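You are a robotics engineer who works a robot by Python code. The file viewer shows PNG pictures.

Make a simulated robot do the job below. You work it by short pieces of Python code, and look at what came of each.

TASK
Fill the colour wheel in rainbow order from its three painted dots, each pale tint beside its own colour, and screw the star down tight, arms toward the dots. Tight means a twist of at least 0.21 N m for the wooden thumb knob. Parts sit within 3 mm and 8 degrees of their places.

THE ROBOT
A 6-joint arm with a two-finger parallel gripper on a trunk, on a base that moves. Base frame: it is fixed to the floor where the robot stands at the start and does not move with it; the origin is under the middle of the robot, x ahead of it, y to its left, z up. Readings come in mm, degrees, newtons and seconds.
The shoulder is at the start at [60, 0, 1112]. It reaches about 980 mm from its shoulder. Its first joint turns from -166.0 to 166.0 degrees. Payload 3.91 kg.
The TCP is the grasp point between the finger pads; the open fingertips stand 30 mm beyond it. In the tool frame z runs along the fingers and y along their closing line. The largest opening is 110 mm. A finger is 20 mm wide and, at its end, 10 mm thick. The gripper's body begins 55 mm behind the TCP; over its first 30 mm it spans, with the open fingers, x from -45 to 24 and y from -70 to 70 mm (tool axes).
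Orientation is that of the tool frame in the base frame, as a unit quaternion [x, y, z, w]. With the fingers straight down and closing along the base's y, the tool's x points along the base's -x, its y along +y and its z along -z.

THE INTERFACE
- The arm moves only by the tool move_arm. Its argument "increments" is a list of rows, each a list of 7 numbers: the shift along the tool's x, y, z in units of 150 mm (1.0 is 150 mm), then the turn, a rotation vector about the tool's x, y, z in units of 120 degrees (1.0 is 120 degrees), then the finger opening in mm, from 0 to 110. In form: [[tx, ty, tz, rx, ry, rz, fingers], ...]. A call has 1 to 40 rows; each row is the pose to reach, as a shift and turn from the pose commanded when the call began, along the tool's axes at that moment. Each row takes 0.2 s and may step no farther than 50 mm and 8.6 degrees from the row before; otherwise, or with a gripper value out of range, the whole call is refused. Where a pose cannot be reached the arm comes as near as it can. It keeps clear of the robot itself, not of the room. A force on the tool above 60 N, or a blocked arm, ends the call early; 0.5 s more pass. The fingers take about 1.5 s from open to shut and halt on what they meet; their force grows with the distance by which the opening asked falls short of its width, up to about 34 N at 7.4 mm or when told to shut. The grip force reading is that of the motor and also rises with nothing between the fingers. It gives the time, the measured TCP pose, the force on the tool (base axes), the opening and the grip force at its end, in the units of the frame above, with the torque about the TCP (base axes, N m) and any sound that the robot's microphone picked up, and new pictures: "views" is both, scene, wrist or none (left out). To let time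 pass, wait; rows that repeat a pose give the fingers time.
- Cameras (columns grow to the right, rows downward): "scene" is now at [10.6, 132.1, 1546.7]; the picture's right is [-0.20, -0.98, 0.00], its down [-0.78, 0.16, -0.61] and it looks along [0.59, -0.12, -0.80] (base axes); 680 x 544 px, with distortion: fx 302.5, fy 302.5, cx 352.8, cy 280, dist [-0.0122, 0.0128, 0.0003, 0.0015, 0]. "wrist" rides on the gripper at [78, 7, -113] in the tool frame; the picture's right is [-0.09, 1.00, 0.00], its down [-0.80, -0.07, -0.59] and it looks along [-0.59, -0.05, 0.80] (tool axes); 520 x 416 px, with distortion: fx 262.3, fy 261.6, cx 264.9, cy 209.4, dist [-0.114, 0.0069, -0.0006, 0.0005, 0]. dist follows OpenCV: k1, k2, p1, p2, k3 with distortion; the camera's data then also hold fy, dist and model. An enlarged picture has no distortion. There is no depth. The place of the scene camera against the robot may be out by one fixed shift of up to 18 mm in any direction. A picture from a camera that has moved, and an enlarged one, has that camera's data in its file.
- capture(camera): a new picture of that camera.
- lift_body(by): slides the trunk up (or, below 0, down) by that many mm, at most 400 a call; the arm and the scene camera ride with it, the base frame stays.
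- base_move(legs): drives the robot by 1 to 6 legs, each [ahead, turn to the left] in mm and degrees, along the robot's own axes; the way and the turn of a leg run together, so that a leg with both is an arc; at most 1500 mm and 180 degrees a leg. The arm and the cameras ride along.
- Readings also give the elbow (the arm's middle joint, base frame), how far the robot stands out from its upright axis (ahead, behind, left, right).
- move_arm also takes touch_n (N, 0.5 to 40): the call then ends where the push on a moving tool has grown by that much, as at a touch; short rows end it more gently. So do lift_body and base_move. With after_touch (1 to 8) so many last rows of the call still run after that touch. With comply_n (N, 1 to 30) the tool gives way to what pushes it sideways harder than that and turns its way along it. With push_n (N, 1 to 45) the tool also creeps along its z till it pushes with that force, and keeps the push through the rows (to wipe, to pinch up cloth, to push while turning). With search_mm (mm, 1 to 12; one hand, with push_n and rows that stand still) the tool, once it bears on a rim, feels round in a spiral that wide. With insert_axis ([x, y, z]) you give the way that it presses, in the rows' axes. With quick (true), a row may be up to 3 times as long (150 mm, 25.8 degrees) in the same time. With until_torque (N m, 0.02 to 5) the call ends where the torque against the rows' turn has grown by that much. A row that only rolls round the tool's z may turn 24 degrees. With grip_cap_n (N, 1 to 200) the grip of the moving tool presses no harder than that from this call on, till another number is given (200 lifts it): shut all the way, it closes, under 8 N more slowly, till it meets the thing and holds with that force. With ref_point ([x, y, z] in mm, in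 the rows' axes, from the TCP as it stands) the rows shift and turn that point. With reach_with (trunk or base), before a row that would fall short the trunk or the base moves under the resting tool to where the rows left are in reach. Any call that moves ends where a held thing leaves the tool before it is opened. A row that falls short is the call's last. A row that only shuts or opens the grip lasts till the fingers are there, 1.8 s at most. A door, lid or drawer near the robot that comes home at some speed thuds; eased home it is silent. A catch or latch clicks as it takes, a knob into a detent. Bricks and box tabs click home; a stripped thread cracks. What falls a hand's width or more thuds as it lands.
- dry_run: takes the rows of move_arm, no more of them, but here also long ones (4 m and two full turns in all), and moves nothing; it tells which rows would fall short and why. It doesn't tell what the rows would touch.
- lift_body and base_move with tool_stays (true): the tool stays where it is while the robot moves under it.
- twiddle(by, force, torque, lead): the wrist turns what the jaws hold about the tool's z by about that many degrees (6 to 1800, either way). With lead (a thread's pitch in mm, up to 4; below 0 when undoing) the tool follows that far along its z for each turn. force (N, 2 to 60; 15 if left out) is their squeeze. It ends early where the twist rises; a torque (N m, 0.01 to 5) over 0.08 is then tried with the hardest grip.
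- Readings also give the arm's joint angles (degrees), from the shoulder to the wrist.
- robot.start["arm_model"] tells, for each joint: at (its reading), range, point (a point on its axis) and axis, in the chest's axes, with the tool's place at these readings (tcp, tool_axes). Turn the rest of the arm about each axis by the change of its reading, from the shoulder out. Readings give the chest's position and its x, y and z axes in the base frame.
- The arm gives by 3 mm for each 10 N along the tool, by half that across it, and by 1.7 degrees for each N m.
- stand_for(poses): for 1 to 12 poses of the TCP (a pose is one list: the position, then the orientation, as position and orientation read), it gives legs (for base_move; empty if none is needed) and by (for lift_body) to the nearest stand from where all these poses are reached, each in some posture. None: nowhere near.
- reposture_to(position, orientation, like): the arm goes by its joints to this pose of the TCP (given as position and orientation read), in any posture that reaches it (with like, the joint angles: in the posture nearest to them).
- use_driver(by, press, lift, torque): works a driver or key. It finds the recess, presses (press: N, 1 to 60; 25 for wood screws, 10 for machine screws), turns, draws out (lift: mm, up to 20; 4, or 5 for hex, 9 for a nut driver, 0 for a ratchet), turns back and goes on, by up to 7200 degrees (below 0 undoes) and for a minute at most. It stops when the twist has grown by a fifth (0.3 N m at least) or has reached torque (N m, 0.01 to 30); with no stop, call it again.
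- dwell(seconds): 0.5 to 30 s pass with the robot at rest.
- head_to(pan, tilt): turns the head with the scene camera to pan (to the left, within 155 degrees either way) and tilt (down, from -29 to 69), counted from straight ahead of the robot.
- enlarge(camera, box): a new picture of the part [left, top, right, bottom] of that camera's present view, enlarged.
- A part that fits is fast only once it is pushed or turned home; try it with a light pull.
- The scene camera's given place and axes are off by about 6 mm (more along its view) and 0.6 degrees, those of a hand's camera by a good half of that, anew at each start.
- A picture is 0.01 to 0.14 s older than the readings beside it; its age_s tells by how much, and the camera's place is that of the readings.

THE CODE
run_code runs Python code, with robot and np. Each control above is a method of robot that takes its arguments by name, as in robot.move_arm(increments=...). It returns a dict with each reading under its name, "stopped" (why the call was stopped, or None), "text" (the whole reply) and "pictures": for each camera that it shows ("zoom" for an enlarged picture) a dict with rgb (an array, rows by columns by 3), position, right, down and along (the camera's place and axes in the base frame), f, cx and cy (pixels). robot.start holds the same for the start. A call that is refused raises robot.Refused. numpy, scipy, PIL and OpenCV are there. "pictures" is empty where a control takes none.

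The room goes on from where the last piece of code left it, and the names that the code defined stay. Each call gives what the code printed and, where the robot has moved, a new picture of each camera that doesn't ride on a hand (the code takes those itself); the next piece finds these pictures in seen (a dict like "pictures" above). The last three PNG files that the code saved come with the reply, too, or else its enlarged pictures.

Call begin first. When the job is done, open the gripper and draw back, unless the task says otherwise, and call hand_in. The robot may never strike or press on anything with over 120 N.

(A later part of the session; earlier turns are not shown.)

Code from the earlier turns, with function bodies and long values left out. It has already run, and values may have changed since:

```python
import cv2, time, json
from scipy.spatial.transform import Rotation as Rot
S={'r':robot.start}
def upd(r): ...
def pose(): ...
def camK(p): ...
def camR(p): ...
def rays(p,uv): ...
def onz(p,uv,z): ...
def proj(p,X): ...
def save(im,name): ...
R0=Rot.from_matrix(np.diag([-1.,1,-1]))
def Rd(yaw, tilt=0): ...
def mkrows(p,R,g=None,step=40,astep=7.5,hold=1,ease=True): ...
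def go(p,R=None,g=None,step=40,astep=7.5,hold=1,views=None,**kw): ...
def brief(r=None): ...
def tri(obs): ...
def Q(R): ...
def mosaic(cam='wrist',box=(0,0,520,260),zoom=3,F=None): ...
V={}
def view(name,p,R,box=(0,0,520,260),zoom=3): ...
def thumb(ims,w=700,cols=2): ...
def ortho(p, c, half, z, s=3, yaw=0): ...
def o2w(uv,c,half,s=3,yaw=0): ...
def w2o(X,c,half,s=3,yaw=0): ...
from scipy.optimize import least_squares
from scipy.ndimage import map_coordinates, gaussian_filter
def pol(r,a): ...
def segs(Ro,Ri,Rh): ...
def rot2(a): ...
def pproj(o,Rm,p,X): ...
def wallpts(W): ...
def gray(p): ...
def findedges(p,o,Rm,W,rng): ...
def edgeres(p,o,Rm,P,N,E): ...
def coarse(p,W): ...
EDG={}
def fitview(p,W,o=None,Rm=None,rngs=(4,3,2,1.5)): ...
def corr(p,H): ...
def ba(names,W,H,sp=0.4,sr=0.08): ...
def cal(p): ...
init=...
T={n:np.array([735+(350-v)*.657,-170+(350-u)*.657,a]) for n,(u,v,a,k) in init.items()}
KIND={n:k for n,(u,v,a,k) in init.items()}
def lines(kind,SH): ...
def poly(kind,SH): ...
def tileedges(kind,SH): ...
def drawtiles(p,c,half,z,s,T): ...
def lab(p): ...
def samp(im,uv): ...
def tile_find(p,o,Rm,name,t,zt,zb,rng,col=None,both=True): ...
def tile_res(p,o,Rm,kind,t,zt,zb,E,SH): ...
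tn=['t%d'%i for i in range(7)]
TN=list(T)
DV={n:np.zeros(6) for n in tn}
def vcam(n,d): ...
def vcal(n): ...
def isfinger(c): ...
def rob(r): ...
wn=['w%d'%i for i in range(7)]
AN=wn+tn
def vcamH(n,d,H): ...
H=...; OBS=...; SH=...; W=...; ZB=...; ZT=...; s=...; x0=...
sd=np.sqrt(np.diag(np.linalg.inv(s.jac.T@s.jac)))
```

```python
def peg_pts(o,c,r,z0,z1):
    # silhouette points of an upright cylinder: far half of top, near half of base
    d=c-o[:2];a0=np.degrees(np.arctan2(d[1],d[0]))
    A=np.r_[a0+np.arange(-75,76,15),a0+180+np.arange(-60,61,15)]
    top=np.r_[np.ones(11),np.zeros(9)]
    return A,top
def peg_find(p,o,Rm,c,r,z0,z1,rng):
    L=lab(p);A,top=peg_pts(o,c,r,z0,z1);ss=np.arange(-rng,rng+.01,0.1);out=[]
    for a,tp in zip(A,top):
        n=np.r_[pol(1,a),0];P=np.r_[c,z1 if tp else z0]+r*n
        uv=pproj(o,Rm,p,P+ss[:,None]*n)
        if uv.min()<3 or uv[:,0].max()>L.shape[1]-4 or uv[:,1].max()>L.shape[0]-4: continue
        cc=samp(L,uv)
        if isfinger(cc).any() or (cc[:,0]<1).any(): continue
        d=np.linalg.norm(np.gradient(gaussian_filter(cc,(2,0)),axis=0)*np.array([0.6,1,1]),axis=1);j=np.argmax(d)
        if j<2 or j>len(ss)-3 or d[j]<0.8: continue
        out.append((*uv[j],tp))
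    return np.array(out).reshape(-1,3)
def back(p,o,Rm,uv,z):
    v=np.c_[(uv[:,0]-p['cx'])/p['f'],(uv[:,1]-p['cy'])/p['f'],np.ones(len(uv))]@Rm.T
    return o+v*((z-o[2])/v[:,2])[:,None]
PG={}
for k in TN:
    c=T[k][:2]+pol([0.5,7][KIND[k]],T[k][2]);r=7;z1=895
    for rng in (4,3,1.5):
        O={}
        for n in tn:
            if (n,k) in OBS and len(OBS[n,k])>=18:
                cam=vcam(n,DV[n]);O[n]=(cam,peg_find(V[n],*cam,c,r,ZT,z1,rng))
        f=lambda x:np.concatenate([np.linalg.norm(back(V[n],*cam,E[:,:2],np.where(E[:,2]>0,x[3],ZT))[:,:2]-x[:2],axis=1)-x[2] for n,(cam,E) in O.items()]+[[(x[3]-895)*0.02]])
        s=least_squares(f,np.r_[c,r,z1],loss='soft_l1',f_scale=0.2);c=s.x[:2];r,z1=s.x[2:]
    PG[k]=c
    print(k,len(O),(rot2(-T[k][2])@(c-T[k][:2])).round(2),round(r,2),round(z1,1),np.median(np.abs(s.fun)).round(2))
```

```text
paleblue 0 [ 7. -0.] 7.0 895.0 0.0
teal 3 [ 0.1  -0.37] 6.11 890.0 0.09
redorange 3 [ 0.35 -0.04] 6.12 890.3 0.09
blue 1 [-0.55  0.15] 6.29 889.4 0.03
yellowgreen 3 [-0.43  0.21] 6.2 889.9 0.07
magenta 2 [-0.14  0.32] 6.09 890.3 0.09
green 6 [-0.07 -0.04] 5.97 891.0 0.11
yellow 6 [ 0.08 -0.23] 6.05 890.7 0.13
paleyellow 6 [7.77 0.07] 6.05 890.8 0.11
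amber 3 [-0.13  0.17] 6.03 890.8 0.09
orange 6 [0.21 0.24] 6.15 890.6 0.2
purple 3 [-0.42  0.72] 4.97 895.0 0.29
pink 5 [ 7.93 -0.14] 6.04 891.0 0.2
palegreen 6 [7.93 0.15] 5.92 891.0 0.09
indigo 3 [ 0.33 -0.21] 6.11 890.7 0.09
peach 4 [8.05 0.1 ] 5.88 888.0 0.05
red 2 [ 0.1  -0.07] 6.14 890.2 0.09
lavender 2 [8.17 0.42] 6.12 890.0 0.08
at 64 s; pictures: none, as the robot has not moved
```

```python
PEG={0:0.0,1:8.0}
def room(P): 
    P=np.array(P,float).reshape(-1,np.array(P).shape[-1]); return np.c_[P[:,:2]@rot2(3.57).T,P[:,2:]]
print('skirting foot',room(onz(vcal('w0'),[[1720,799],[2070,790]],0)))
for z in (60,80,100): print('skirting top',z,room(onz(vcal('w0'),[[1710,830],[2070,820]],z)))
for k in TN: print(k,room(T[k][:2]).round(0))
save(cv2.resize(V['t2']['rgb'],None,fx=.6,fy=.6,interpolation=cv2.INTER_AREA),'a.png')
save(cv2.resize(V['w2']['rgb'],None,fx=.6,fy=.6,interpolation=cv2.INTER_AREA),'b.png')
save(cv2.resize(V['t4']['rgb'],None,fx=.6,fy=.6,interpolation=cv2.INTER_AREA),'c.png')
```

```text
skirting foot [[1012.6365 1143.3657    0.    ]
 [1015.0844 1666.8618    0.    ]]
skirting top 60 [[1041.0038 1100.8929   60.    ]
 [1041.5673 1620.9868   60.    ]]
skirting top 80 [[1033.6489 1087.4477   80.    ]
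 [1034.2026 1598.4197   80.    ]]
skirting top 100 [[1026.294  1074.0025  100.    ]
 [1026.8378 1575.8526  100.    ]]
paleblue [[907.   1.]]
teal [[ 911. -100.]]
redorange [[ 936. -171.]]
blue [[ 944. -279.]]
yellowgreen [[ 880. -204.]]
magenta [[ 880. -302.]]
green [[818.  -8.]]
yellow [[825. -91.]]
paleyellow [[ 795. -176.]]
amber [[ 818. -302.]]
orange [[753. -22.]]
purple [[ 763. -279.]]
pink [[ 679. -118.]]
palegreen [[ 691. -227.]]
indigo [[ 691. -317.]]
peach [[ 590. -110.]]
red [[ 594. -187.]]
lavender [[ 604. -300.]]
at 64 s; pictures: a.png, b.png, c.png
```

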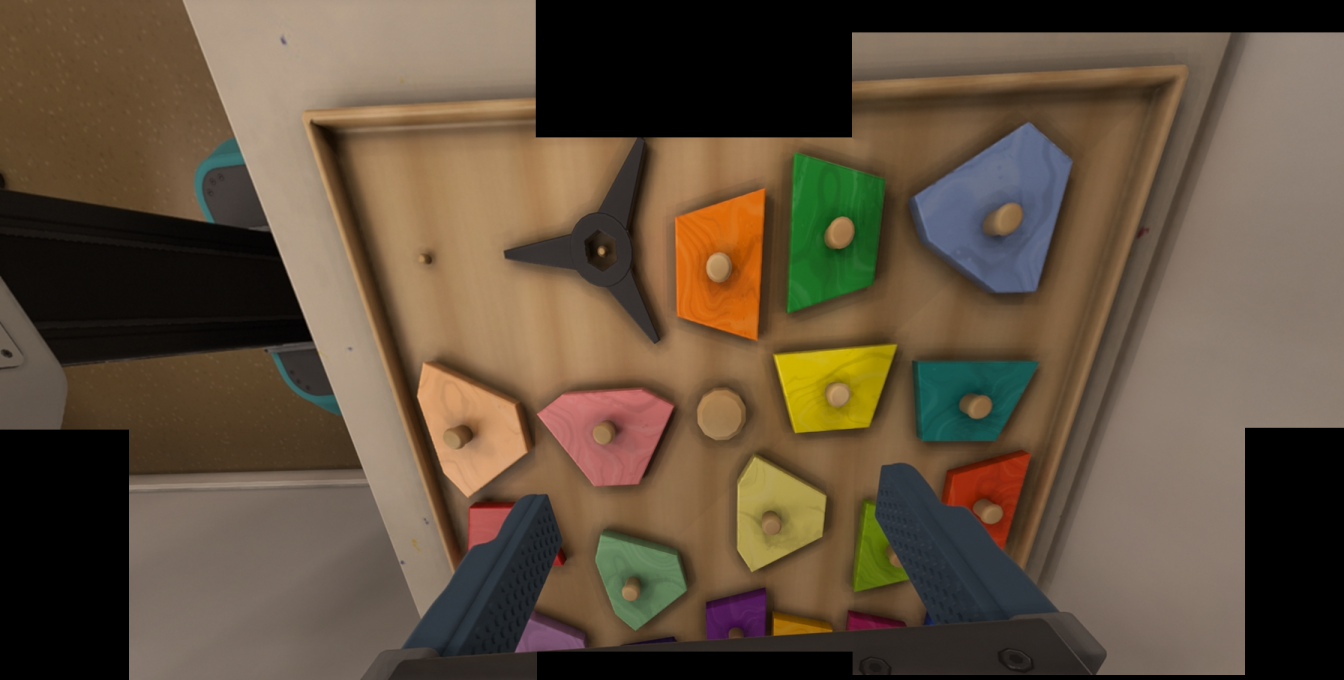

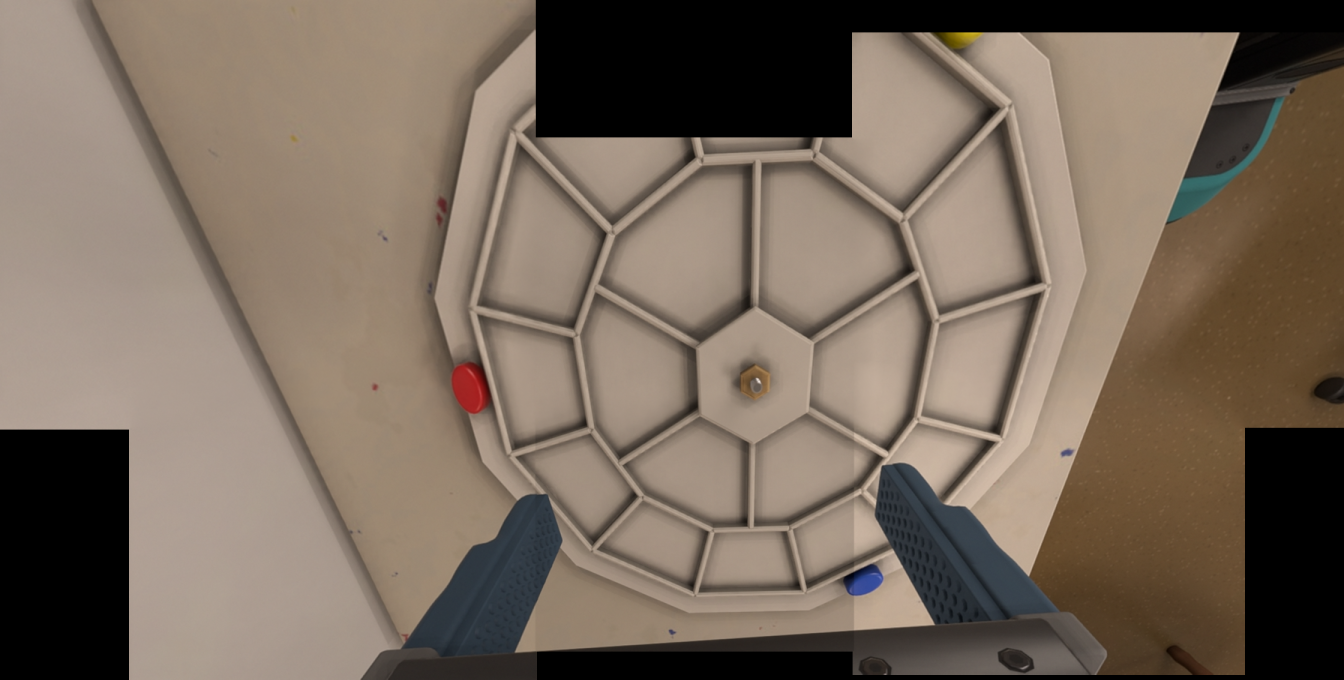

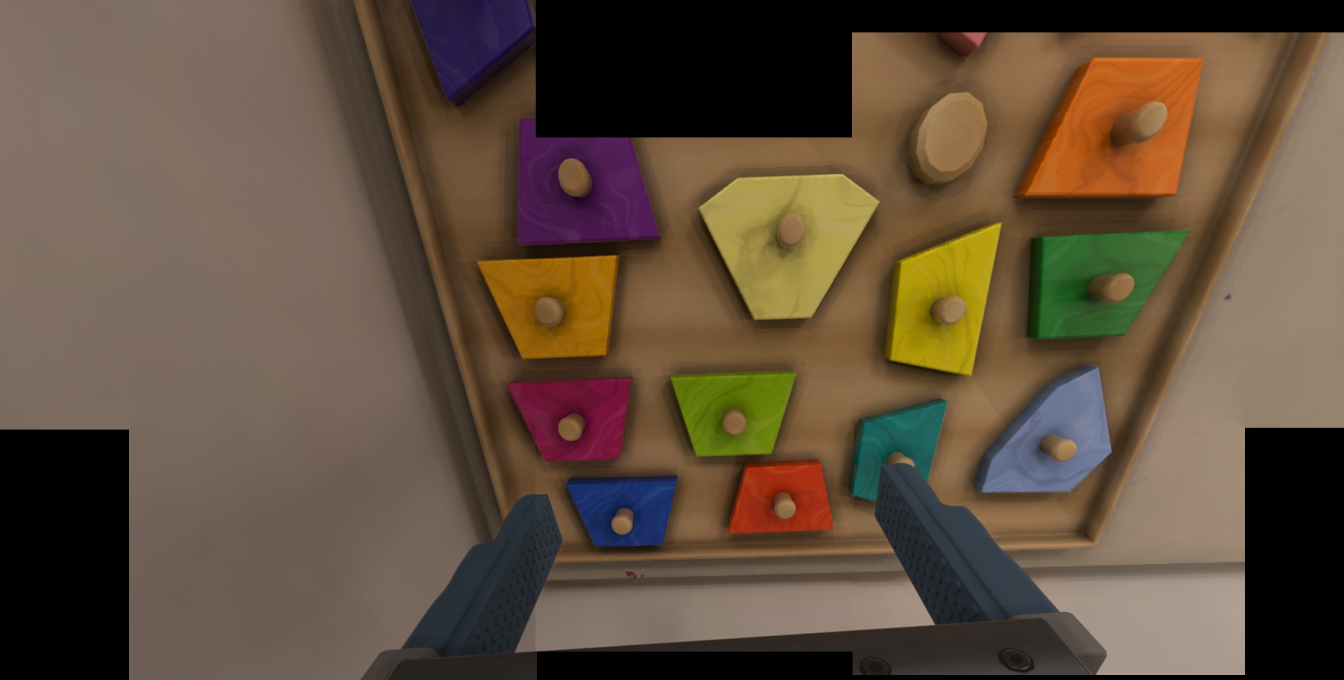

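```python
print('back edge',room(onz(vcal('t4'),np.array([[600,580],[800,574],[1200,563]])/.6,858)).round(0))
print('back edge',room(onz(vcal('t2'),np.array([[1231,35],[1120,340]])/.6,858)).round(0))
print('back edge',room(onz(vcal('w2'),np.array([[98,5],[400,645]])/.6,858)).round(0))
print('right edge',room(onz(vcal('t4'),np.array([[335,5],[470,480]])/.6,858)).round(0))
print('tray',room(onz(vcal('t2'),np.array([[305,115],[1186,67]])/.6,876)).round(0))
r=go([690,-60,1000],Rd(-3.6,0),g=30,hold=8); brief()
m=mosaic('scene',(380,120,520,270),zoom=4); save(m['rgb'],'a.png')
V['g0']=mosaic(); save(V['g0']['rgb'][200:,600:1700],'b.png')
```

```text
back edge [[1008. -309.  858.]
 [1008. -152.  858.]
 [1008.  154.  858.]]
back edge [[1007.   69.  858.]
 [1005.  -68.  858.]]
back edge [[1003.  154.  858.]
 [1008.  534.  858.]]
right edge [[ 694. -381.  858.]
 [ 921. -387.  858.]]
tray [[546.  51. 876.]
 [977.  53. 876.]]
t 66.1 pos [ 690.8  -60.5 1001. ] rpy [ 0.11  0.   -3.55] F [0.2, 0.6, 0.0] T [-0.01, 0.01, 0.01] w 29.8 gf 0.0 J [7.3, 26.1, 0.0, 111.7, 0.4, 42.2, -4.1] stop None
at 66 s; pictures: scene, a.png, b.png
```

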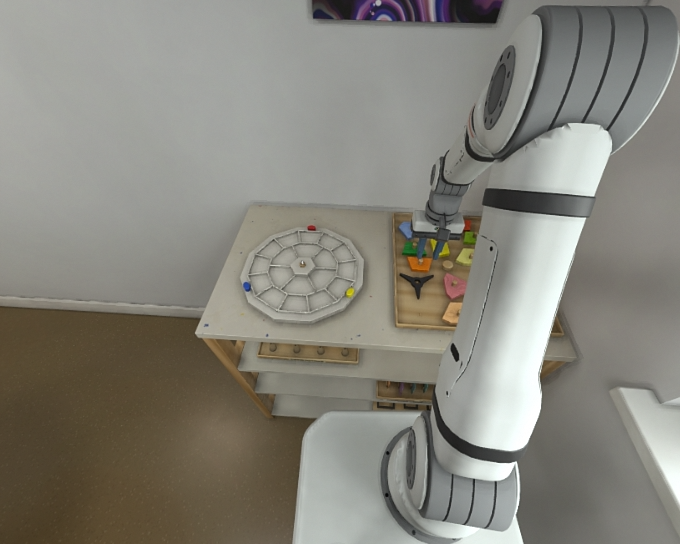

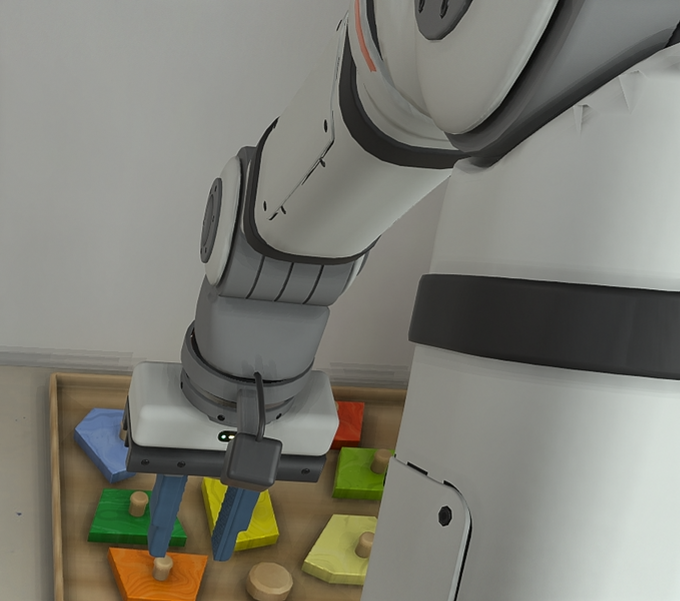

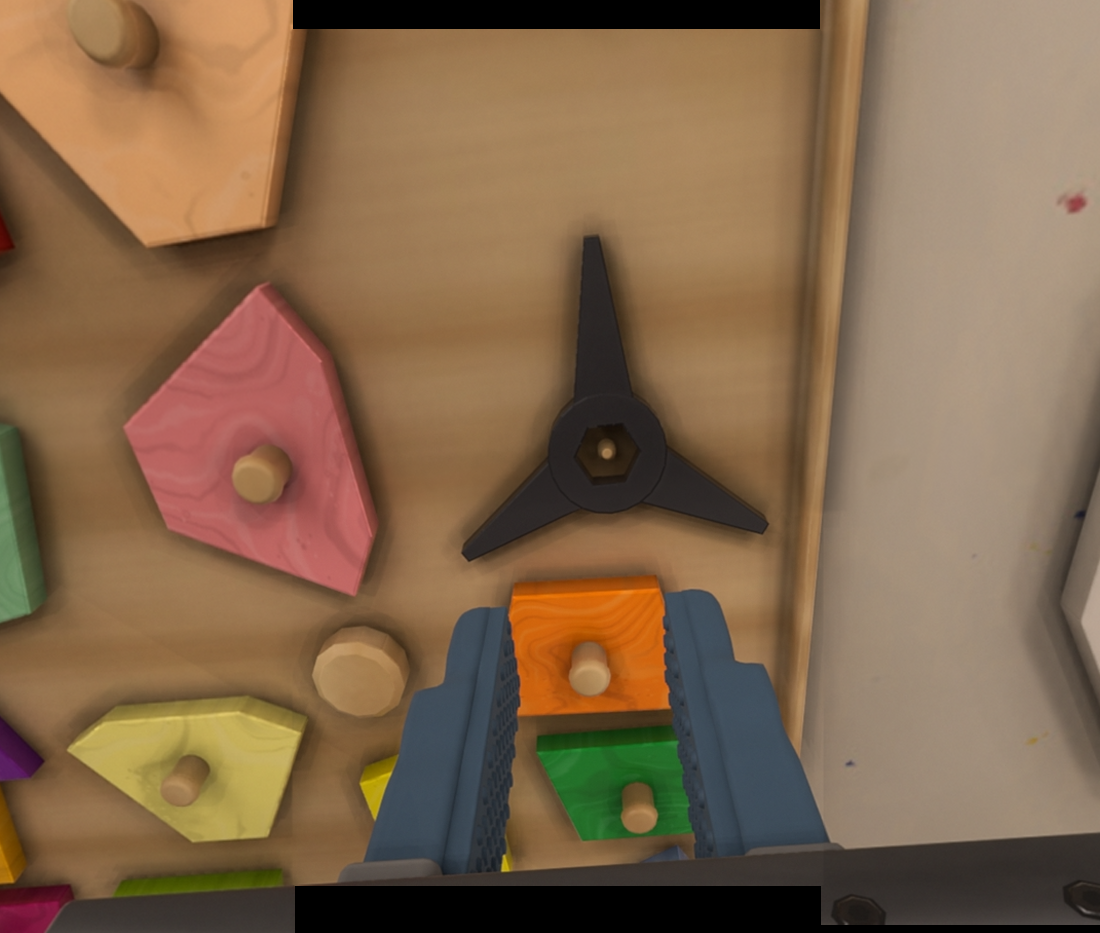

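```python
def fit_tile(p,o,Rm,name,t,zt,zb,rngs=(3,2,1.2),freez=False):
    t=np.array(t,float);dz=0
    for rng in rngs:
        E=tile_find(p,o,Rm,name,t,zt+dz,zb+dz,rng)
        f=lambda x:np.r_[tile_res(p,o,Rm,KIND[name],x[:3],zt+x[3],zb+x[3],E,SH),x[3]*(0.05 if freez else 5),(x[:3]-t)*0.01]
        s=least_squares(f,np.r_[t,dz],loss='soft_l1',f_scale=0.15);t=s.x[:3];dz=s.x[3]
    return t,dz,E,s.fun[:-4]
def overlay(p,o,Rm,polys,pts=None,crop=None,sc=1):
    im=p['rgb'].copy()
    for P,col in polys:
        q=pproj(o,Rm,p,P); cv2.polylines(im,[np.round(q*16).astype(np.int32)],len(P)>2,col,1,cv2.LINE_AA,4)
    if pts is not None:
        for u,v in pts: cv2.circle(im,(int(round(u)),int(round(v))),2,(0,255,255),-1)
    if crop is None: crop=(p['cx']-520,p['cy']-560,p['cx']+520,p['cy']+160)
    c=[int(max(0,v)) for v in crop]
    im=im[c[1]:c[3],c[0]:c[2]]
    if sc!=1: im=cv2.resize(im,None,fx=sc,fy=sc,interpolation=cv2.INTER_AREA)
    return im
def tpoly(name,t,z): 
    P=poly(KIND[name],SH)@rot2(t[2]).T+t[:2]; return np.c_[P,np.full(len(P),z)]
def pegxy(name,t): return t[:2]+pol(PEG[KIND[name]],t[2])
def snap(): return mosaic('wrist',(95,10,435,265),3)
name='green';yaw=-3.6
go(np.r_[pegxy(name,T[name]),960],Rd(yaw),g=30)
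go(np.r_[pegxy(name,T[name]),932],Rd(yaw),hold=2);brief()
p=snap();o,Rm=corr(p,H)
t,dz,E,res=fit_tile(p,o,Rm,name,T[name],ZT,ZB,freez=True);print(t,dz,len(E),res.std(),T[name])
save(overlay(p,o,Rm,[(tpoly(name,t,ZT+dz),(255,255,255))],E[:,1:3]),'a.png')
```

```text
t 68.5 pos [814.8 -59.9 931.3] rpy [ 0.11  0.   -3.55] F [0.2, 0.3, -0.8] T [-0.01, 0.0, 0.0] w 29.8 gf 0.0 J [5.7, 46.2, 0.0, 87.0, 0.3, 46.9, -2.4] stop None
[815.5079 -58.6165 176.4807] -1.0047866463139772 18 0.03446487778640478 [815.6917 -59.4026 176.5174]
at 69 s; pictures: scene, a.png
```

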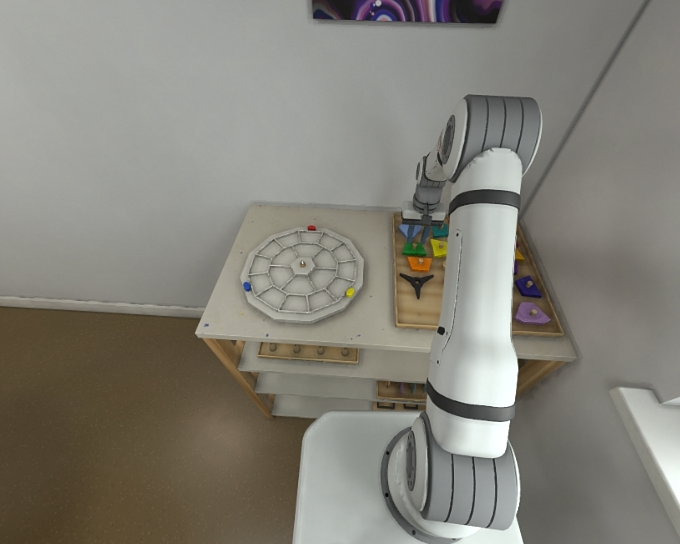

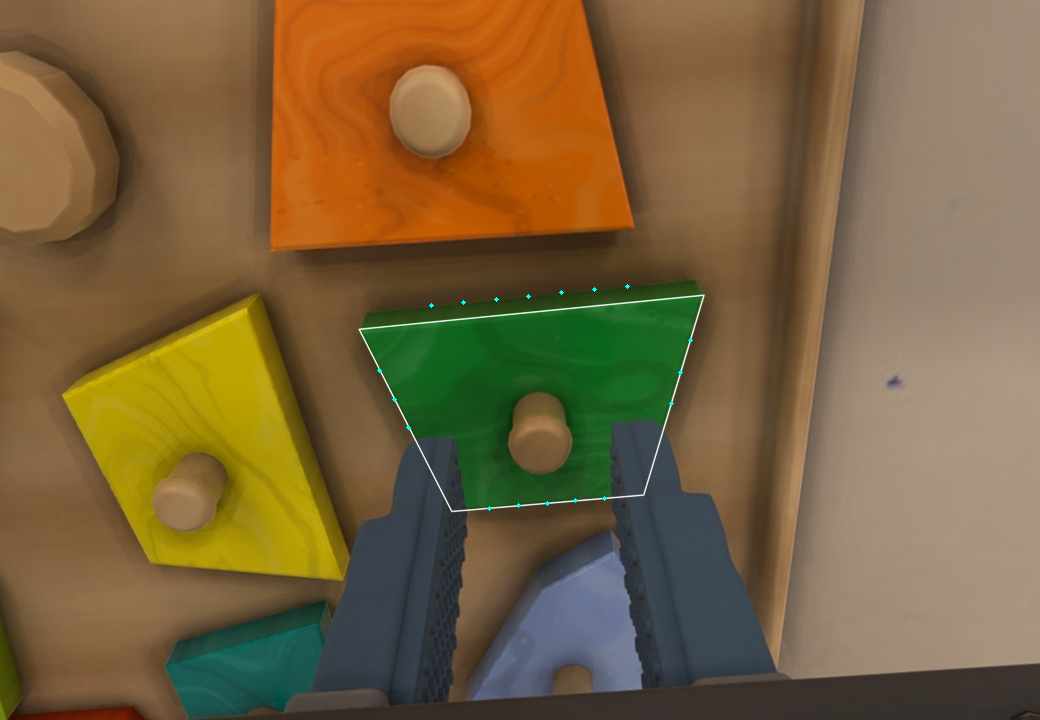

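```python
z=robot.enlarge(camera='wrist',box=[222,150,322,230])['pictures']['zoom']
save(cv2.resize(z['rgb'],None,fx=2,fy=2,interpolation=cv2.INTER_CUBIC),'a.png')
def toolframe(p):
    # tool pose from the camera's data (more decimals)
    return np.array(p['tcp']), Rot.from_matrix(camR(p)@RC.T)
Ms=[Rot.from_quat(V[n]['quat']).inv()*Rot.from_matrix(camR(V[n])) for n in AN]
RC=Rot.concatenate(Ms).mean().as_matrix()
PC=np.mean([Rot.from_matrix(camR(V[n])@RC.T).inv().apply(V[n]['position']-V[n]['tcp']) for n in AN],0)
print(RC,PC,np.std([Rot.from_matrix(camR(V[n])@RC.T).inv().apply(V[n]['position']-V[n]['tcp']) for n in AN],0))
PCc=PC+RC@H[:3];RCc=RC@Rot.from_rotvec(H[3:],degrees=True).as_matrix();print(PCc)
def tool2px(p,X): return pproj(PCc,RCc,p,np.array(X,float).reshape(-1,3))
im=z['rgb'].copy();im=cv2.resize(im,None,fx=2,fy=2,interpolation=cv2.INTER_CUBIC)
for sg in (1,-1):
    q=tool2px(z,[[10,sg*14.9,0],[10,sg*14.9,30],[10,sg*24.9,30],[10,sg*14.9,30],[-10,sg*14.9,30]])*2+.5
    cv2.polylines(im,[np.round(q*16).astype(np.int32)],False,(255,255,0),1,cv2.LINE_AA,4)
save(im,'a.png')
z=robot.enlarge(camera='wrist',box=[100,150,200,230])['pictures']['zoom']
save(cv2.resize(z['rgb'],None,fx=2,fy=2,interpolation=cv2.INTER_CUBIC),'b.png')
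```

```text
[[-0.0879 -0.8013 -0.5918]
 [ 0.9961 -0.0708 -0.052 ]
 [-0.0002 -0.5941  0.8044]] [  78.5033    6.9791 -112.7041] [1.0301 0.9574 0.9866]
[  80.3858    4.5908 -108.6292]
at 69 s; pictures: a.png, b.png
```

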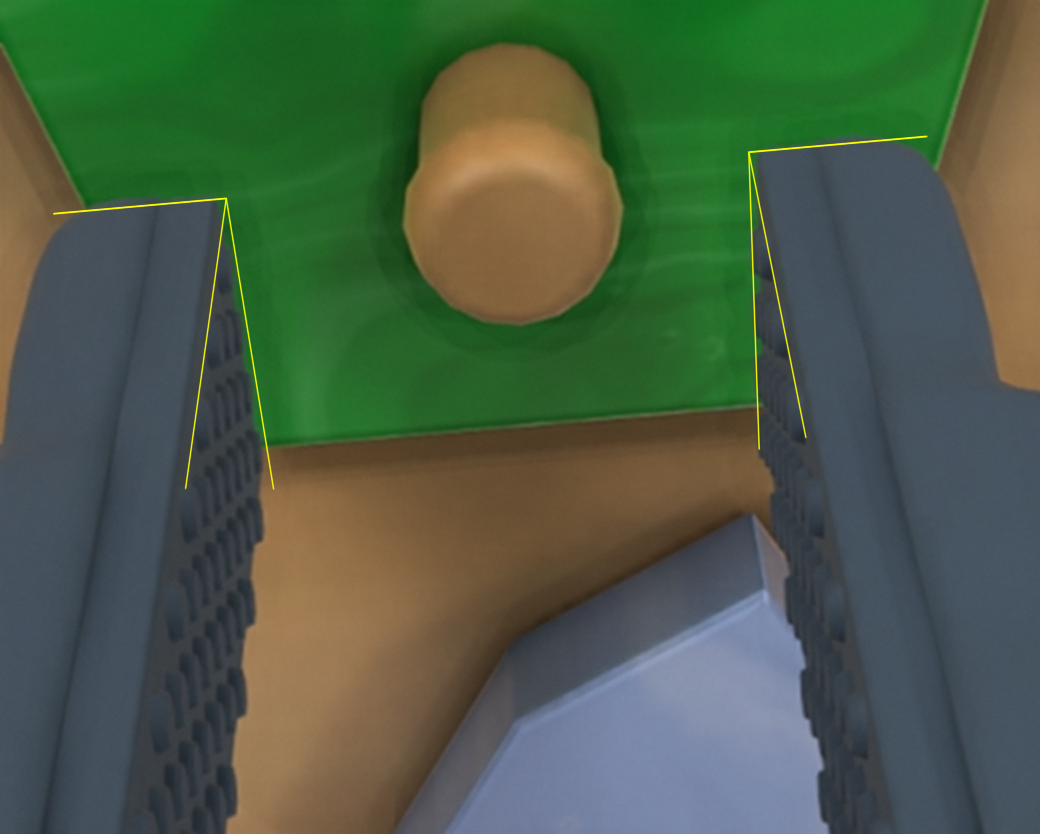

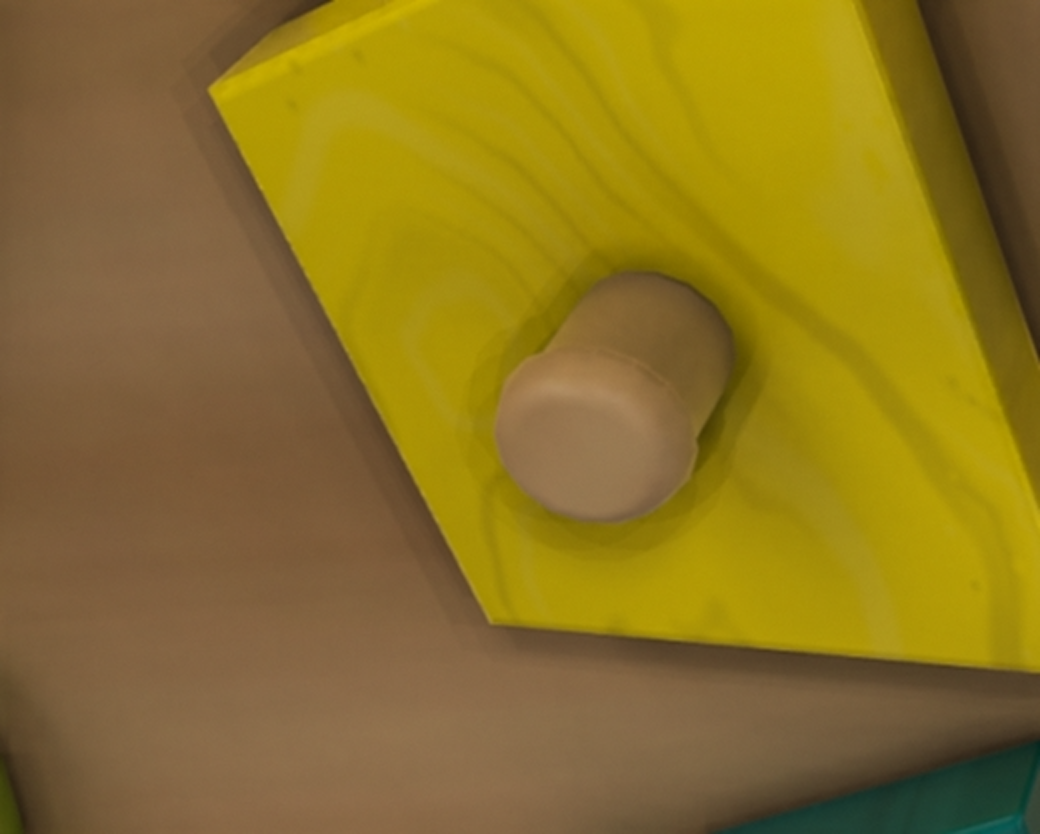

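```python
def rel(d,rv=(0,0,0),g=None,n=1,hold=1,**kw):
    # d, rv in base axes, relative to commanded pose
    Rc=pose()[1]
    if g is not None:S['g']=g
    dp=Rc.inv().apply(np.array(d,float));rr=Rc.inv().apply(np.array(rv,float))
    rows=[[float(x) for x in list(dp*f/150)+list(rr*f/120)+[S['g']]] for f in np.arange(1,n+1)/n]
    rows+=[rows[-1]]*hold
    r=upd(robot.move_arm(increments=rows,**kw))
    if r['stopped']: print('STOPPED',r['stopped'])
    return r
def meas():
    p=snap();o,Rm=corr(p,H)
    t,dz,E,res=fit_tile(p,o,Rm,name,T[name],ZT,ZB,freez=True)
    tcp_cam=o-Rm@RCc.T@PCc
    true=tcp_cam-np.r_[t[:2]-T[name][:2],dz]
    return true,tcp_cam,p['tcp'],t[2]
m0=meas();print(m0)
cum=np.zeros(3)
for d in ([1,0,0],[0,1,0],[-0.5,0,0],[0,-0.5,0],[0,0,10],[0,0,-10],[-0.5,-0.5,0],[0,0,0]):
    rel(d);cum+=d;m=meas()
    print(cum,'true-cmd',(m[0]-m0[0]-cum).round(2),'cam-true',(m[1]-m[0]).round(2),'tcp-true',(m[2]-m[0]).round(2),round(m[3],2))
```

```text
(array([815.4687, -60.5685, 932.0882]), array([815.2816, -59.7844, 931.0825]), array([814.8, -59.9, 931.3]), np.float64(176.4848572642996))
[1. 0. 0.] true-cmd [-6.48  0.53 10.3 ] cam-true [  5.04   0.19 -10.37] tcp-true [ 5.91 -0.26 -9.98] 176.35
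[1. 1. 0.] true-cmd [ 0.53  0.1  -0.63] cam-true [-0.37  0.23  0.01] tcp-true [ 0.3   0.57 -0.96] 176.54
[0.5 1.  0. ] true-cmd [ 0.97 -0.   -0.58] cam-true [-0.3   0.14  0.06] tcp-true [ 0.36  0.57 -1.01] 176.55
[0.5 0.5 0. ] true-cmd [ 0.96  0.5  -0.54] cam-true [-0.29  0.24  0.02] tcp-true [ 0.37  0.57 -0.94] 176.54
[ 0.5  0.5 10. ] true-cmd [ 1.44  0.49 -1.51] cam-true [0.45 1.09 0.19] tcp-true [ 0.59  1.28 -0.28] 176.57
[0.5 0.5 0. ] true-cmd [-0.14 -0.    0.87] cam-true [-0.42  1.39 -2.12] tcp-true [ 0.67  1.97 -3.26] 178.96
[0. 0. 0.] true-cmd [1.12 0.05 0.11] cam-true [-0.63  0.34  0.52] tcp-true [-0.99 -0.28  0.41] 176.65
[0. 0. 0.] true-cmd [ 1.16  0.05 -0.02] cam-true [-0.52  0.44  0.41] tcp-true [-0.93 -0.28  0.43] 176.65
at 73 s; pictures: scene, 190_zoom.png, 191_zoom.png, 192_zoom.png
```

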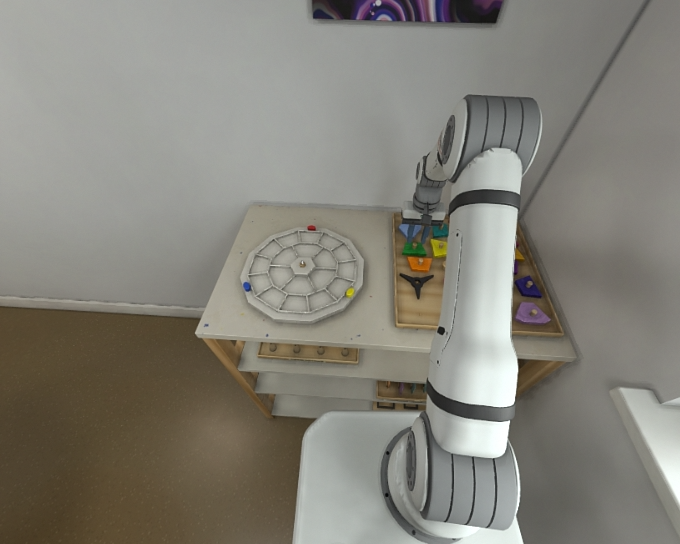

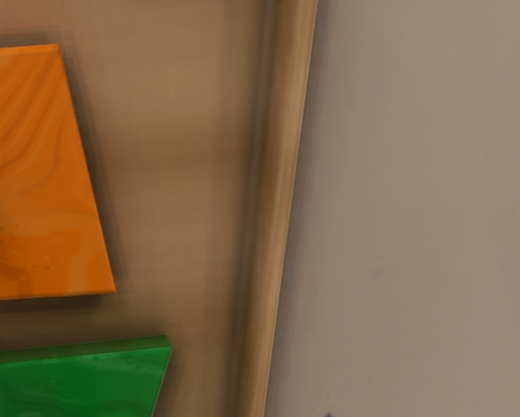

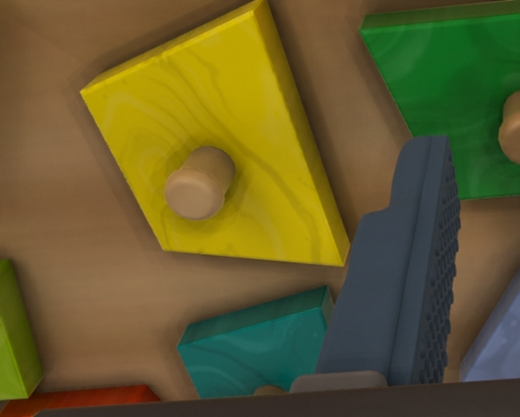

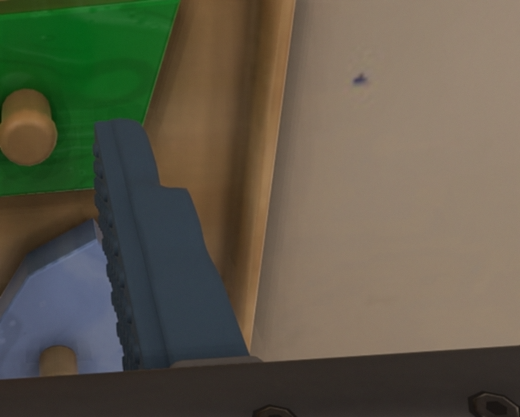

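```python
def fingermask(p,w):
    m=np.ones(p['rgb'].shape[:2],np.uint8)
    def hull(X):
        q=tool2px(p,X);cv2.fillConvexPoly(m,cv2.convexHull(np.round(q).astype(np.int32)),0)
    for sg in (1,-1):
        hull([[sx*hx,sg*(w/2+y),z] for z,hx,ys in ((30.7,10.7,(-1,10.5)),(10,11.5,(-1,12))) for sx in (1,-1) for y in ys])
        hull([[sx*hx,sg*(w/2+y),z] for z,hx,ys in ((12,11.5,(-1,15)),(-55,14,(-1,19))) for sx in (1,-1) for y in ys])
    hull([[x,y,z] for x in (-45,25) for y in (-75,75) for z in (-52,-80)])
    m&=(p['rgb'].astype(int).sum(2)>0).astype(np.uint8)
    return cv2.erode(m,np.ones((3,3),np.uint8))
def snap(full=False):
    p=mosaic('wrist',(0,0,520,260),3) if full else mosaic('wrist',(92,0,438,265),3)
    p['w']=S['r']['grip_width'];p['mask']=fingermask(p,p['w']);return p
def tileedges2(kind,SH):
    Pv=poly(kind,SH);L=lines(kind,SH);P=[];N=[]
    for i in range(len(L)):
        a,b=Pv[i],Pv[(i+1)%len(L)];l=np.linalg.norm(b-a)
        for t in np.linspace(3.5/l,1-3.5/l,{0:[22,15,14,15],1:[14,6,18,8,18,6]}[kind][i]): P.append(a+(b-a)*t);N.append(pol(1,L[i][0]))
    return np.array(P),np.array(N)
TE={k:tileedges2(k,SH) for k in (0,1)}
TH=ZT-ZB
# tile pose: (c (3, centre of the top face), Rt 3x3)
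def tile_find6(p,o,Rm,name,c,Rt,rng):
    L=lab(p);P,N=TE[KIND[name]];ss=np.arange(-rng,rng+.01,0.1);out=[]
    ol=Rt.T@(o-c);wl=np.array([0.7,1,1])
    for i in range(len(P)):
        top=((P[i]-ol[:2])@N[i])>0
        Pi=np.r_[P[i],0 if top else -TH];Ni=np.r_[N[i],0];Ti=np.array([-Ni[1],Ni[0],0])
        X=(Pi+ss[:,None,None]*Ni+np.arange(-1,1.1,0.5)[None,:,None]*Ti).reshape(-1,3)@Rt.T+c
        uv=pproj(o,Rm,p,X)
        if uv.min()<3 or uv[:,0].max()>L.shape[1]-4 or uv[:,1].max()>L.shape[0]-4: continue
        if p['mask'][np.round(uv[:,1]).astype(int),np.round(uv[:,0]).astype(int)].min()==0: continue
        pr=samp(L,uv).reshape(len(ss),-1,3).mean(1)
        d=np.gradient(gaussian_filter(pr,(1.5,0)),axis=0)
        dv=(pr[-3:].mean(0)-pr[:3].mean(0))*wl
        if np.linalg.norm(dv)<4: continue
        d=(d*wl)@dv/np.linalg.norm(dv);j=np.argmax(d)
        if j<2 or j>len(ss)-3 or d[j]<0.5: continue
        dj=0.5*(d[j-1]-d[j+1])/(d[j-1]-2*d[j]+d[j+1])
        out.append((i,*pproj(o,Rm,p,((Pi+(ss[j]+dj*0.1)*Ni)@Rt.T+c)[None])[0],top))
    return np.array(out).reshape(-1,4)
def tile_res6(p,o,Rm,kind,c,Rt,E):
    P,N=TE[kind];i=E[:,0].astype(int)
    X=back(p,Rt.T@(o-c),Rt.T@Rm,E[:,1:3],np.where(E[:,3]>0,0,-TH))
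    return ((X[:,:2]-P[i])*N[i]).sum(1)
def Rz(a): return Rot.from_euler('z',a,degrees=True).as_matrix()
def fit_tile6(p,o,Rm,name,c,Rt,rngs=(3,2,1.2,0.8),sz=1.0,st=0.1):
    c=np.array(c,float);x=np.zeros(6)
    mk=lambda x:(c+x[:3],Rot.from_rotvec(x[3:],degrees=True).as_matrix()@Rt)
    for rng in rngs:
        E=tile_find6(p,o,Rm,name,*mk(x),rng)
        f=lambda x:np.r_[rob(tile_res6(p,o,Rm,KIND[name],*mk(x),E)/0.1)*0.6,x/np.array([5,5,sz,st,st,5])]
        x=least_squares(f,x).x
    res=tile_res6(p,o,Rm,KIND[name],*mk(x),E)
    return *mk(x),E,res
def yawof(Rt): return np.degrees(np.arctan2(Rt[1,0],Rt[0,0]))
def tpoly6(name,c,Rt,z=0):
    P=poly(KIND[name],SH);return np.c_[P,np.full(len(P),z)]@Rt.T+c
def tcpof(o,Rm): Rt=Rm@RCc.T; return o-Rt@PCc,Rt
p=snap();o,Rm=corr(p,H)
c,Rt,E,res=fit_tile6(p,o,Rm,name,np.r_[T[name][:2],ZT],Rz(T[name][2]));print(c,yawof(Rt),len(E),res.std(),tcpof(o,Rm)[0])
q=dict(p);q['rgb']=(p['rgb']*(0.6+0.4*p['mask'][...,None])).astype(np.uint8)
save(overlay(q,o,Rm,[(tpoly6(name,c,Rt),(255,255,255))],E[:,1:3]),'a.png')
```

```text
[815.1638 -59.0028 875.1257] 176.61537086709887 47 0.03703683924638911 [816.1092 -60.082  932.4834]
at 73 s; pictures: a.png
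```

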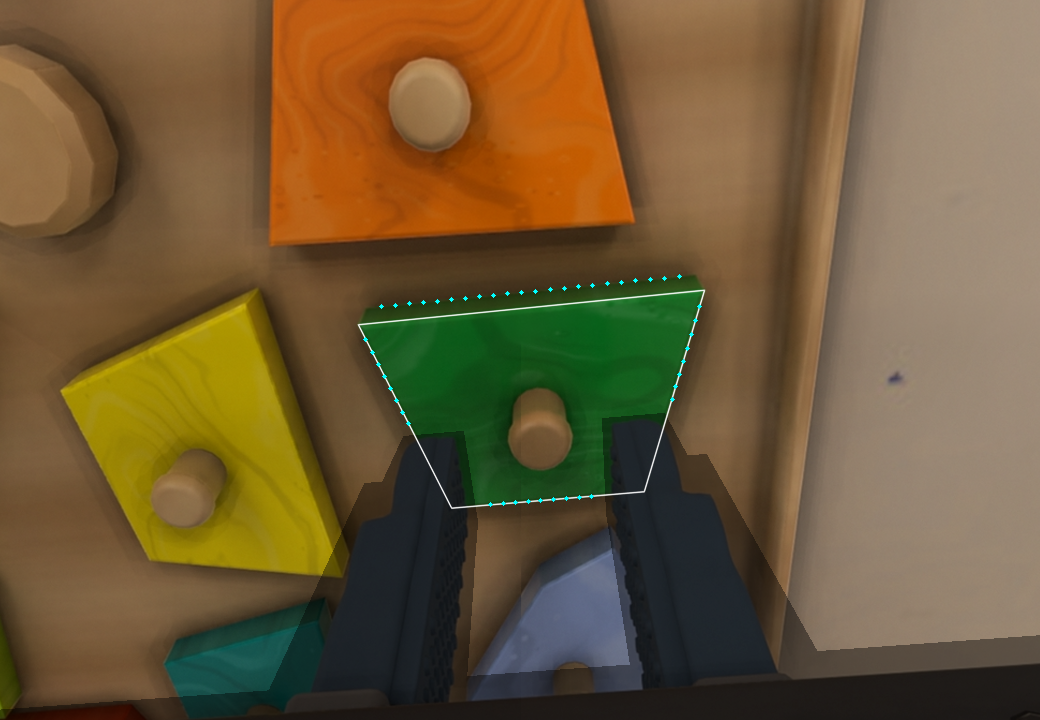

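```python
tcp,Rtool=tcpof(o,Rm)
peg=c+Rt@np.array([PEG[KIND[name]],0,0])
d=np.r_[peg[:2]-tcp[:2],c[2]+32.5-tcp[2]];print(d)
rel(d,n=3,hold=1,touch_n=6);brief()
p=snap();o,Rm=corr(p,H)
c,Rt,E,res=fit_tile6(p,o,Rm,name,c,Rt);tcp,Rtool=tcpof(o,Rm);print(c,yawof(Rt),len(E),res.std(),'tile in tool',Rtool.T@(c-tcp))
rel([0,0,0],g=0,hold=2,grip_cap_n=25);brief()
rel([0,0,45],n=4,hold=2);brief()
ct,Rtt=Rtool.T@(c-tcp),Rtool.T@Rt
p=snap()
ct,Rtt,E,res=fit_tile6(p,PCc,RCc,name,ct,Rtt,st=1);print(ct,Rot.from_matrix(Rtt).as_euler('xyz',degrees=True),len(E),res.std())
save(overlay(p,PCc,RCc,[(tpoly6(name,ct,Rtt),(255,255,255))],E[:,1:3]),'a.png')
```

```text
[ -0.9454   1.0792 -24.8577]
STOPPED stopped in row 4: the force on the tool changed by as much as was asked; the commanded pose now lies on the row's line, as far along as the tool got
t 74.8 pos [814.5 -58.3 908.8] rpy [ 0.11  0.   -3.55] F [0.4, 1.0, 2.0] T [-0.04, 0.0, 0.0] w 29.8 gf 0.1 J [5.6, 48.2, 0.0, 87.3, 0.3, 44.5, -2.3] stop stopped in row 4: the force on the tool changed by as much as was asked; the commanded pose now lies on the row's line, as far along as the tool got
[815.3733 -57.9158 874.2192] 176.61782835087828 44 0.03792538551333499 tile in tool [-0.8931  0.2919 33.8482]
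t 76.3 pos [814.8 -58.5 908.9] rpy [ 0.11  0.12 -3.55] F [-0.4, -0.7, 0.8] T [0.0, 0.0, 0.01] w 11.7 gf 19.3 J [5.6, 48.2, 0.0, 87.2, 0.2, 44.6, -2.2] stop None
t 77.8 pos [814.4 -59.6 952.3] rpy [ 0.11  0.12 -3.55] F [-0.5, 0.1, -0.6] T [-0.02, 0.0, 0.01] w 11.7 gf 19.8 J [5.5, 44.2, 0.0, 86.9, 0.1, 49.0, -2.1] stop None
[-0.9352 -0.2023 34.0297] [-179.9374    0.4252    0.0469] 44 0.02542387753370365
at 78 s; pictures: scene, a.png
```

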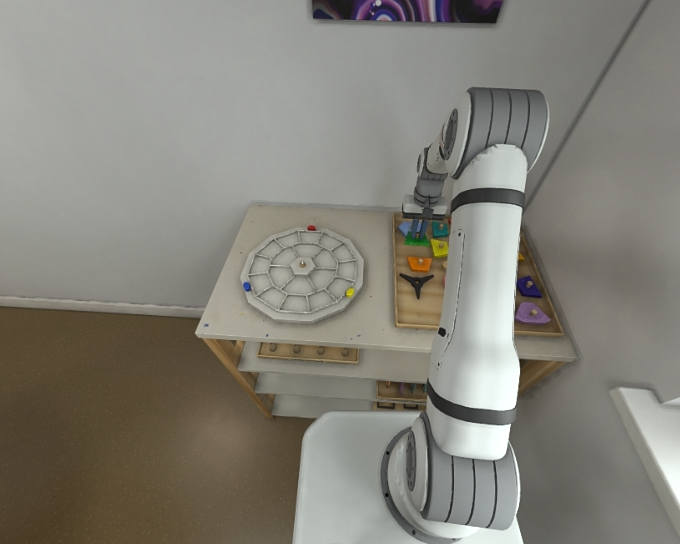

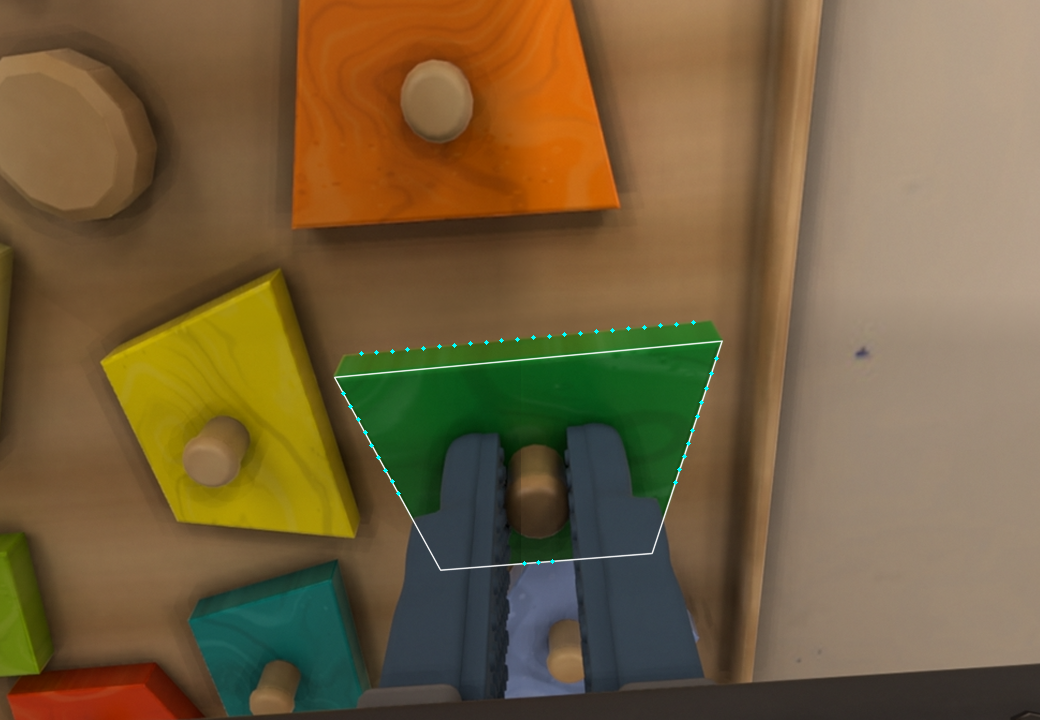

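```python
OFF={'red':0,'redorange':-30,'orange':-60,'amber':-90,'yellow':-120,'yellowgreen':-150,'green':180,'teal':150,'blue':120,'indigo':90,'purple':60,'magenta':30,
'pink':0,'peach':-60,'paleyellow':-120,'palegreen':180,'paleblue':120,'lavender':60}
RT={0:123.92,1:63.4}
def target(name):
    a=W[3]+OFF[name]; return np.r_[W[:2]+pol(RT[KIND[name]],a),a]
# hub and board outlines
def ring_pts(n,ap,z,a0):
    P=[];N=[]
    hl=ap*np.tan(np.pi/n)
    for k in range(n):
        a=W[3]+a0+360/n*k
        for t in np.linspace(-0.75,0.75,7):
            P.append(np.r_[W[:2]+pol(ap,a)+pol(t*hl,a+90),z]);N.append(np.r_[pol(1,a),0])
    return np.array(P),np.array(N)
def find_gen(p,o,Rm,P,N,rng,mask=None,thr=0.5,occ=0.03):
    g=gray(p);vd=P-o
    occl=(vd*N).sum(1)/np.abs(vd[:,2])>occ
    ss=np.arange(-rng,rng+.01,0.1);out=[]
    if mask is None: mask=p['ok']
    for i in np.where(occl)[0]:
        Tt=np.array([-N[i,1],N[i,0],0])
        X=(P[i]+ss[:,None,None]*N[i]+np.arange(-1.5,1.6,0.5)[None,:,None]*Tt).reshape(-1,3)
        if (((X-o)@Rm)[:,2]<20).any(): continue
        uv=pproj(o,Rm,p,X)
        if uv.min()<3 or uv[:,0].max()>g.shape[1]-4 or uv[:,1].max()>g.shape[0]-4: continue
        if mask[uv[:,1].astype(int),uv[:,0].astype(int)].min()==0: continue
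        pr=map_coordinates(g,[uv[:,1],uv[:,0]],order=1).reshape(len(ss),-1).mean(1)
        d=-np.gradient(gaussian_filter(pr,2));j=np.argmax(d)
        if j<2 or j>len(ss)-3 or d[j]<thr: continue
        dj=0.5*(d[j-1]-d[j+1])/(d[j-1]-2*d[j]+d[j+1])
        out.append((i,*pproj(o,Rm,p,(P[i]+(ss[j]+dj*0.1)*N[i])[None])[0]))
    return np.array(out).reshape(-1,3)
RING={}
for nm,n,x in (('hub',6,[31.7,884]),('board',12,[174,874])):
    for rng in (5,3,1.5,1):
        O={v:find_gen(V[v],*vcam(v,DV[v]),*ring_pts(n,*x,0),rng,thr=0.4) for v in wn}
        f=lambda x:np.concatenate([edgeres(V[v],*vcam(v,DV[v]),*ring_pts(n,*x,0),O[v]) for v in wn])
        s=least_squares(f,x,loss='soft_l1',f_scale=0.15);x=s.x
    print(nm,x,len(s.fun),np.median(np.abs(s.fun)));RING[nm]=(n,*x,0)
def place_pose(name,ct,Rtt,ztop):
    tg=target(name);Rtool=Rz(tg[2])@Rtt.T
    return np.r_[tg[:2],ztop]-Rtool@ct,Rot.from_matrix(Rtool)
P,R=place_pose(name,ct,Rtt,899);print(P,(R*R0.inv()).as_euler('xyz',degrees=True))
rel([0,0,25])
go(np.r_[P[:2],975],R)
go(P,R,step=15,hold=2);brief()
p=snap(True);o,Rm=corr(p,H)
save(overlay(p,o,Rm,[],crop=(p['cx']-700,p['cy']-660,p['cx']+700,p['cy']+160)),'a.png')
```

```text
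hub [ 31.7461 887.6866] 173 0.07243681598124066
board [172.3397 875.5294] 338 0.10387110699485305
[601.4627 282.2734 933.0221] [ 0.0623 -0.4253 -3.5226]
t 84.4 pos [600.1 280.9 932.6] rpy [ 0.02 -0.57 -3.67] F [0.2, 0.1, 0.0] T [-0.01, 0.01, -0.03] w 11.7 gf 19.8 J [-35.7, 32.8, 0.0, 114.4, -0.8, 32.5, 40.0] stop None
at 84 s; pictures: scene, a.png
```

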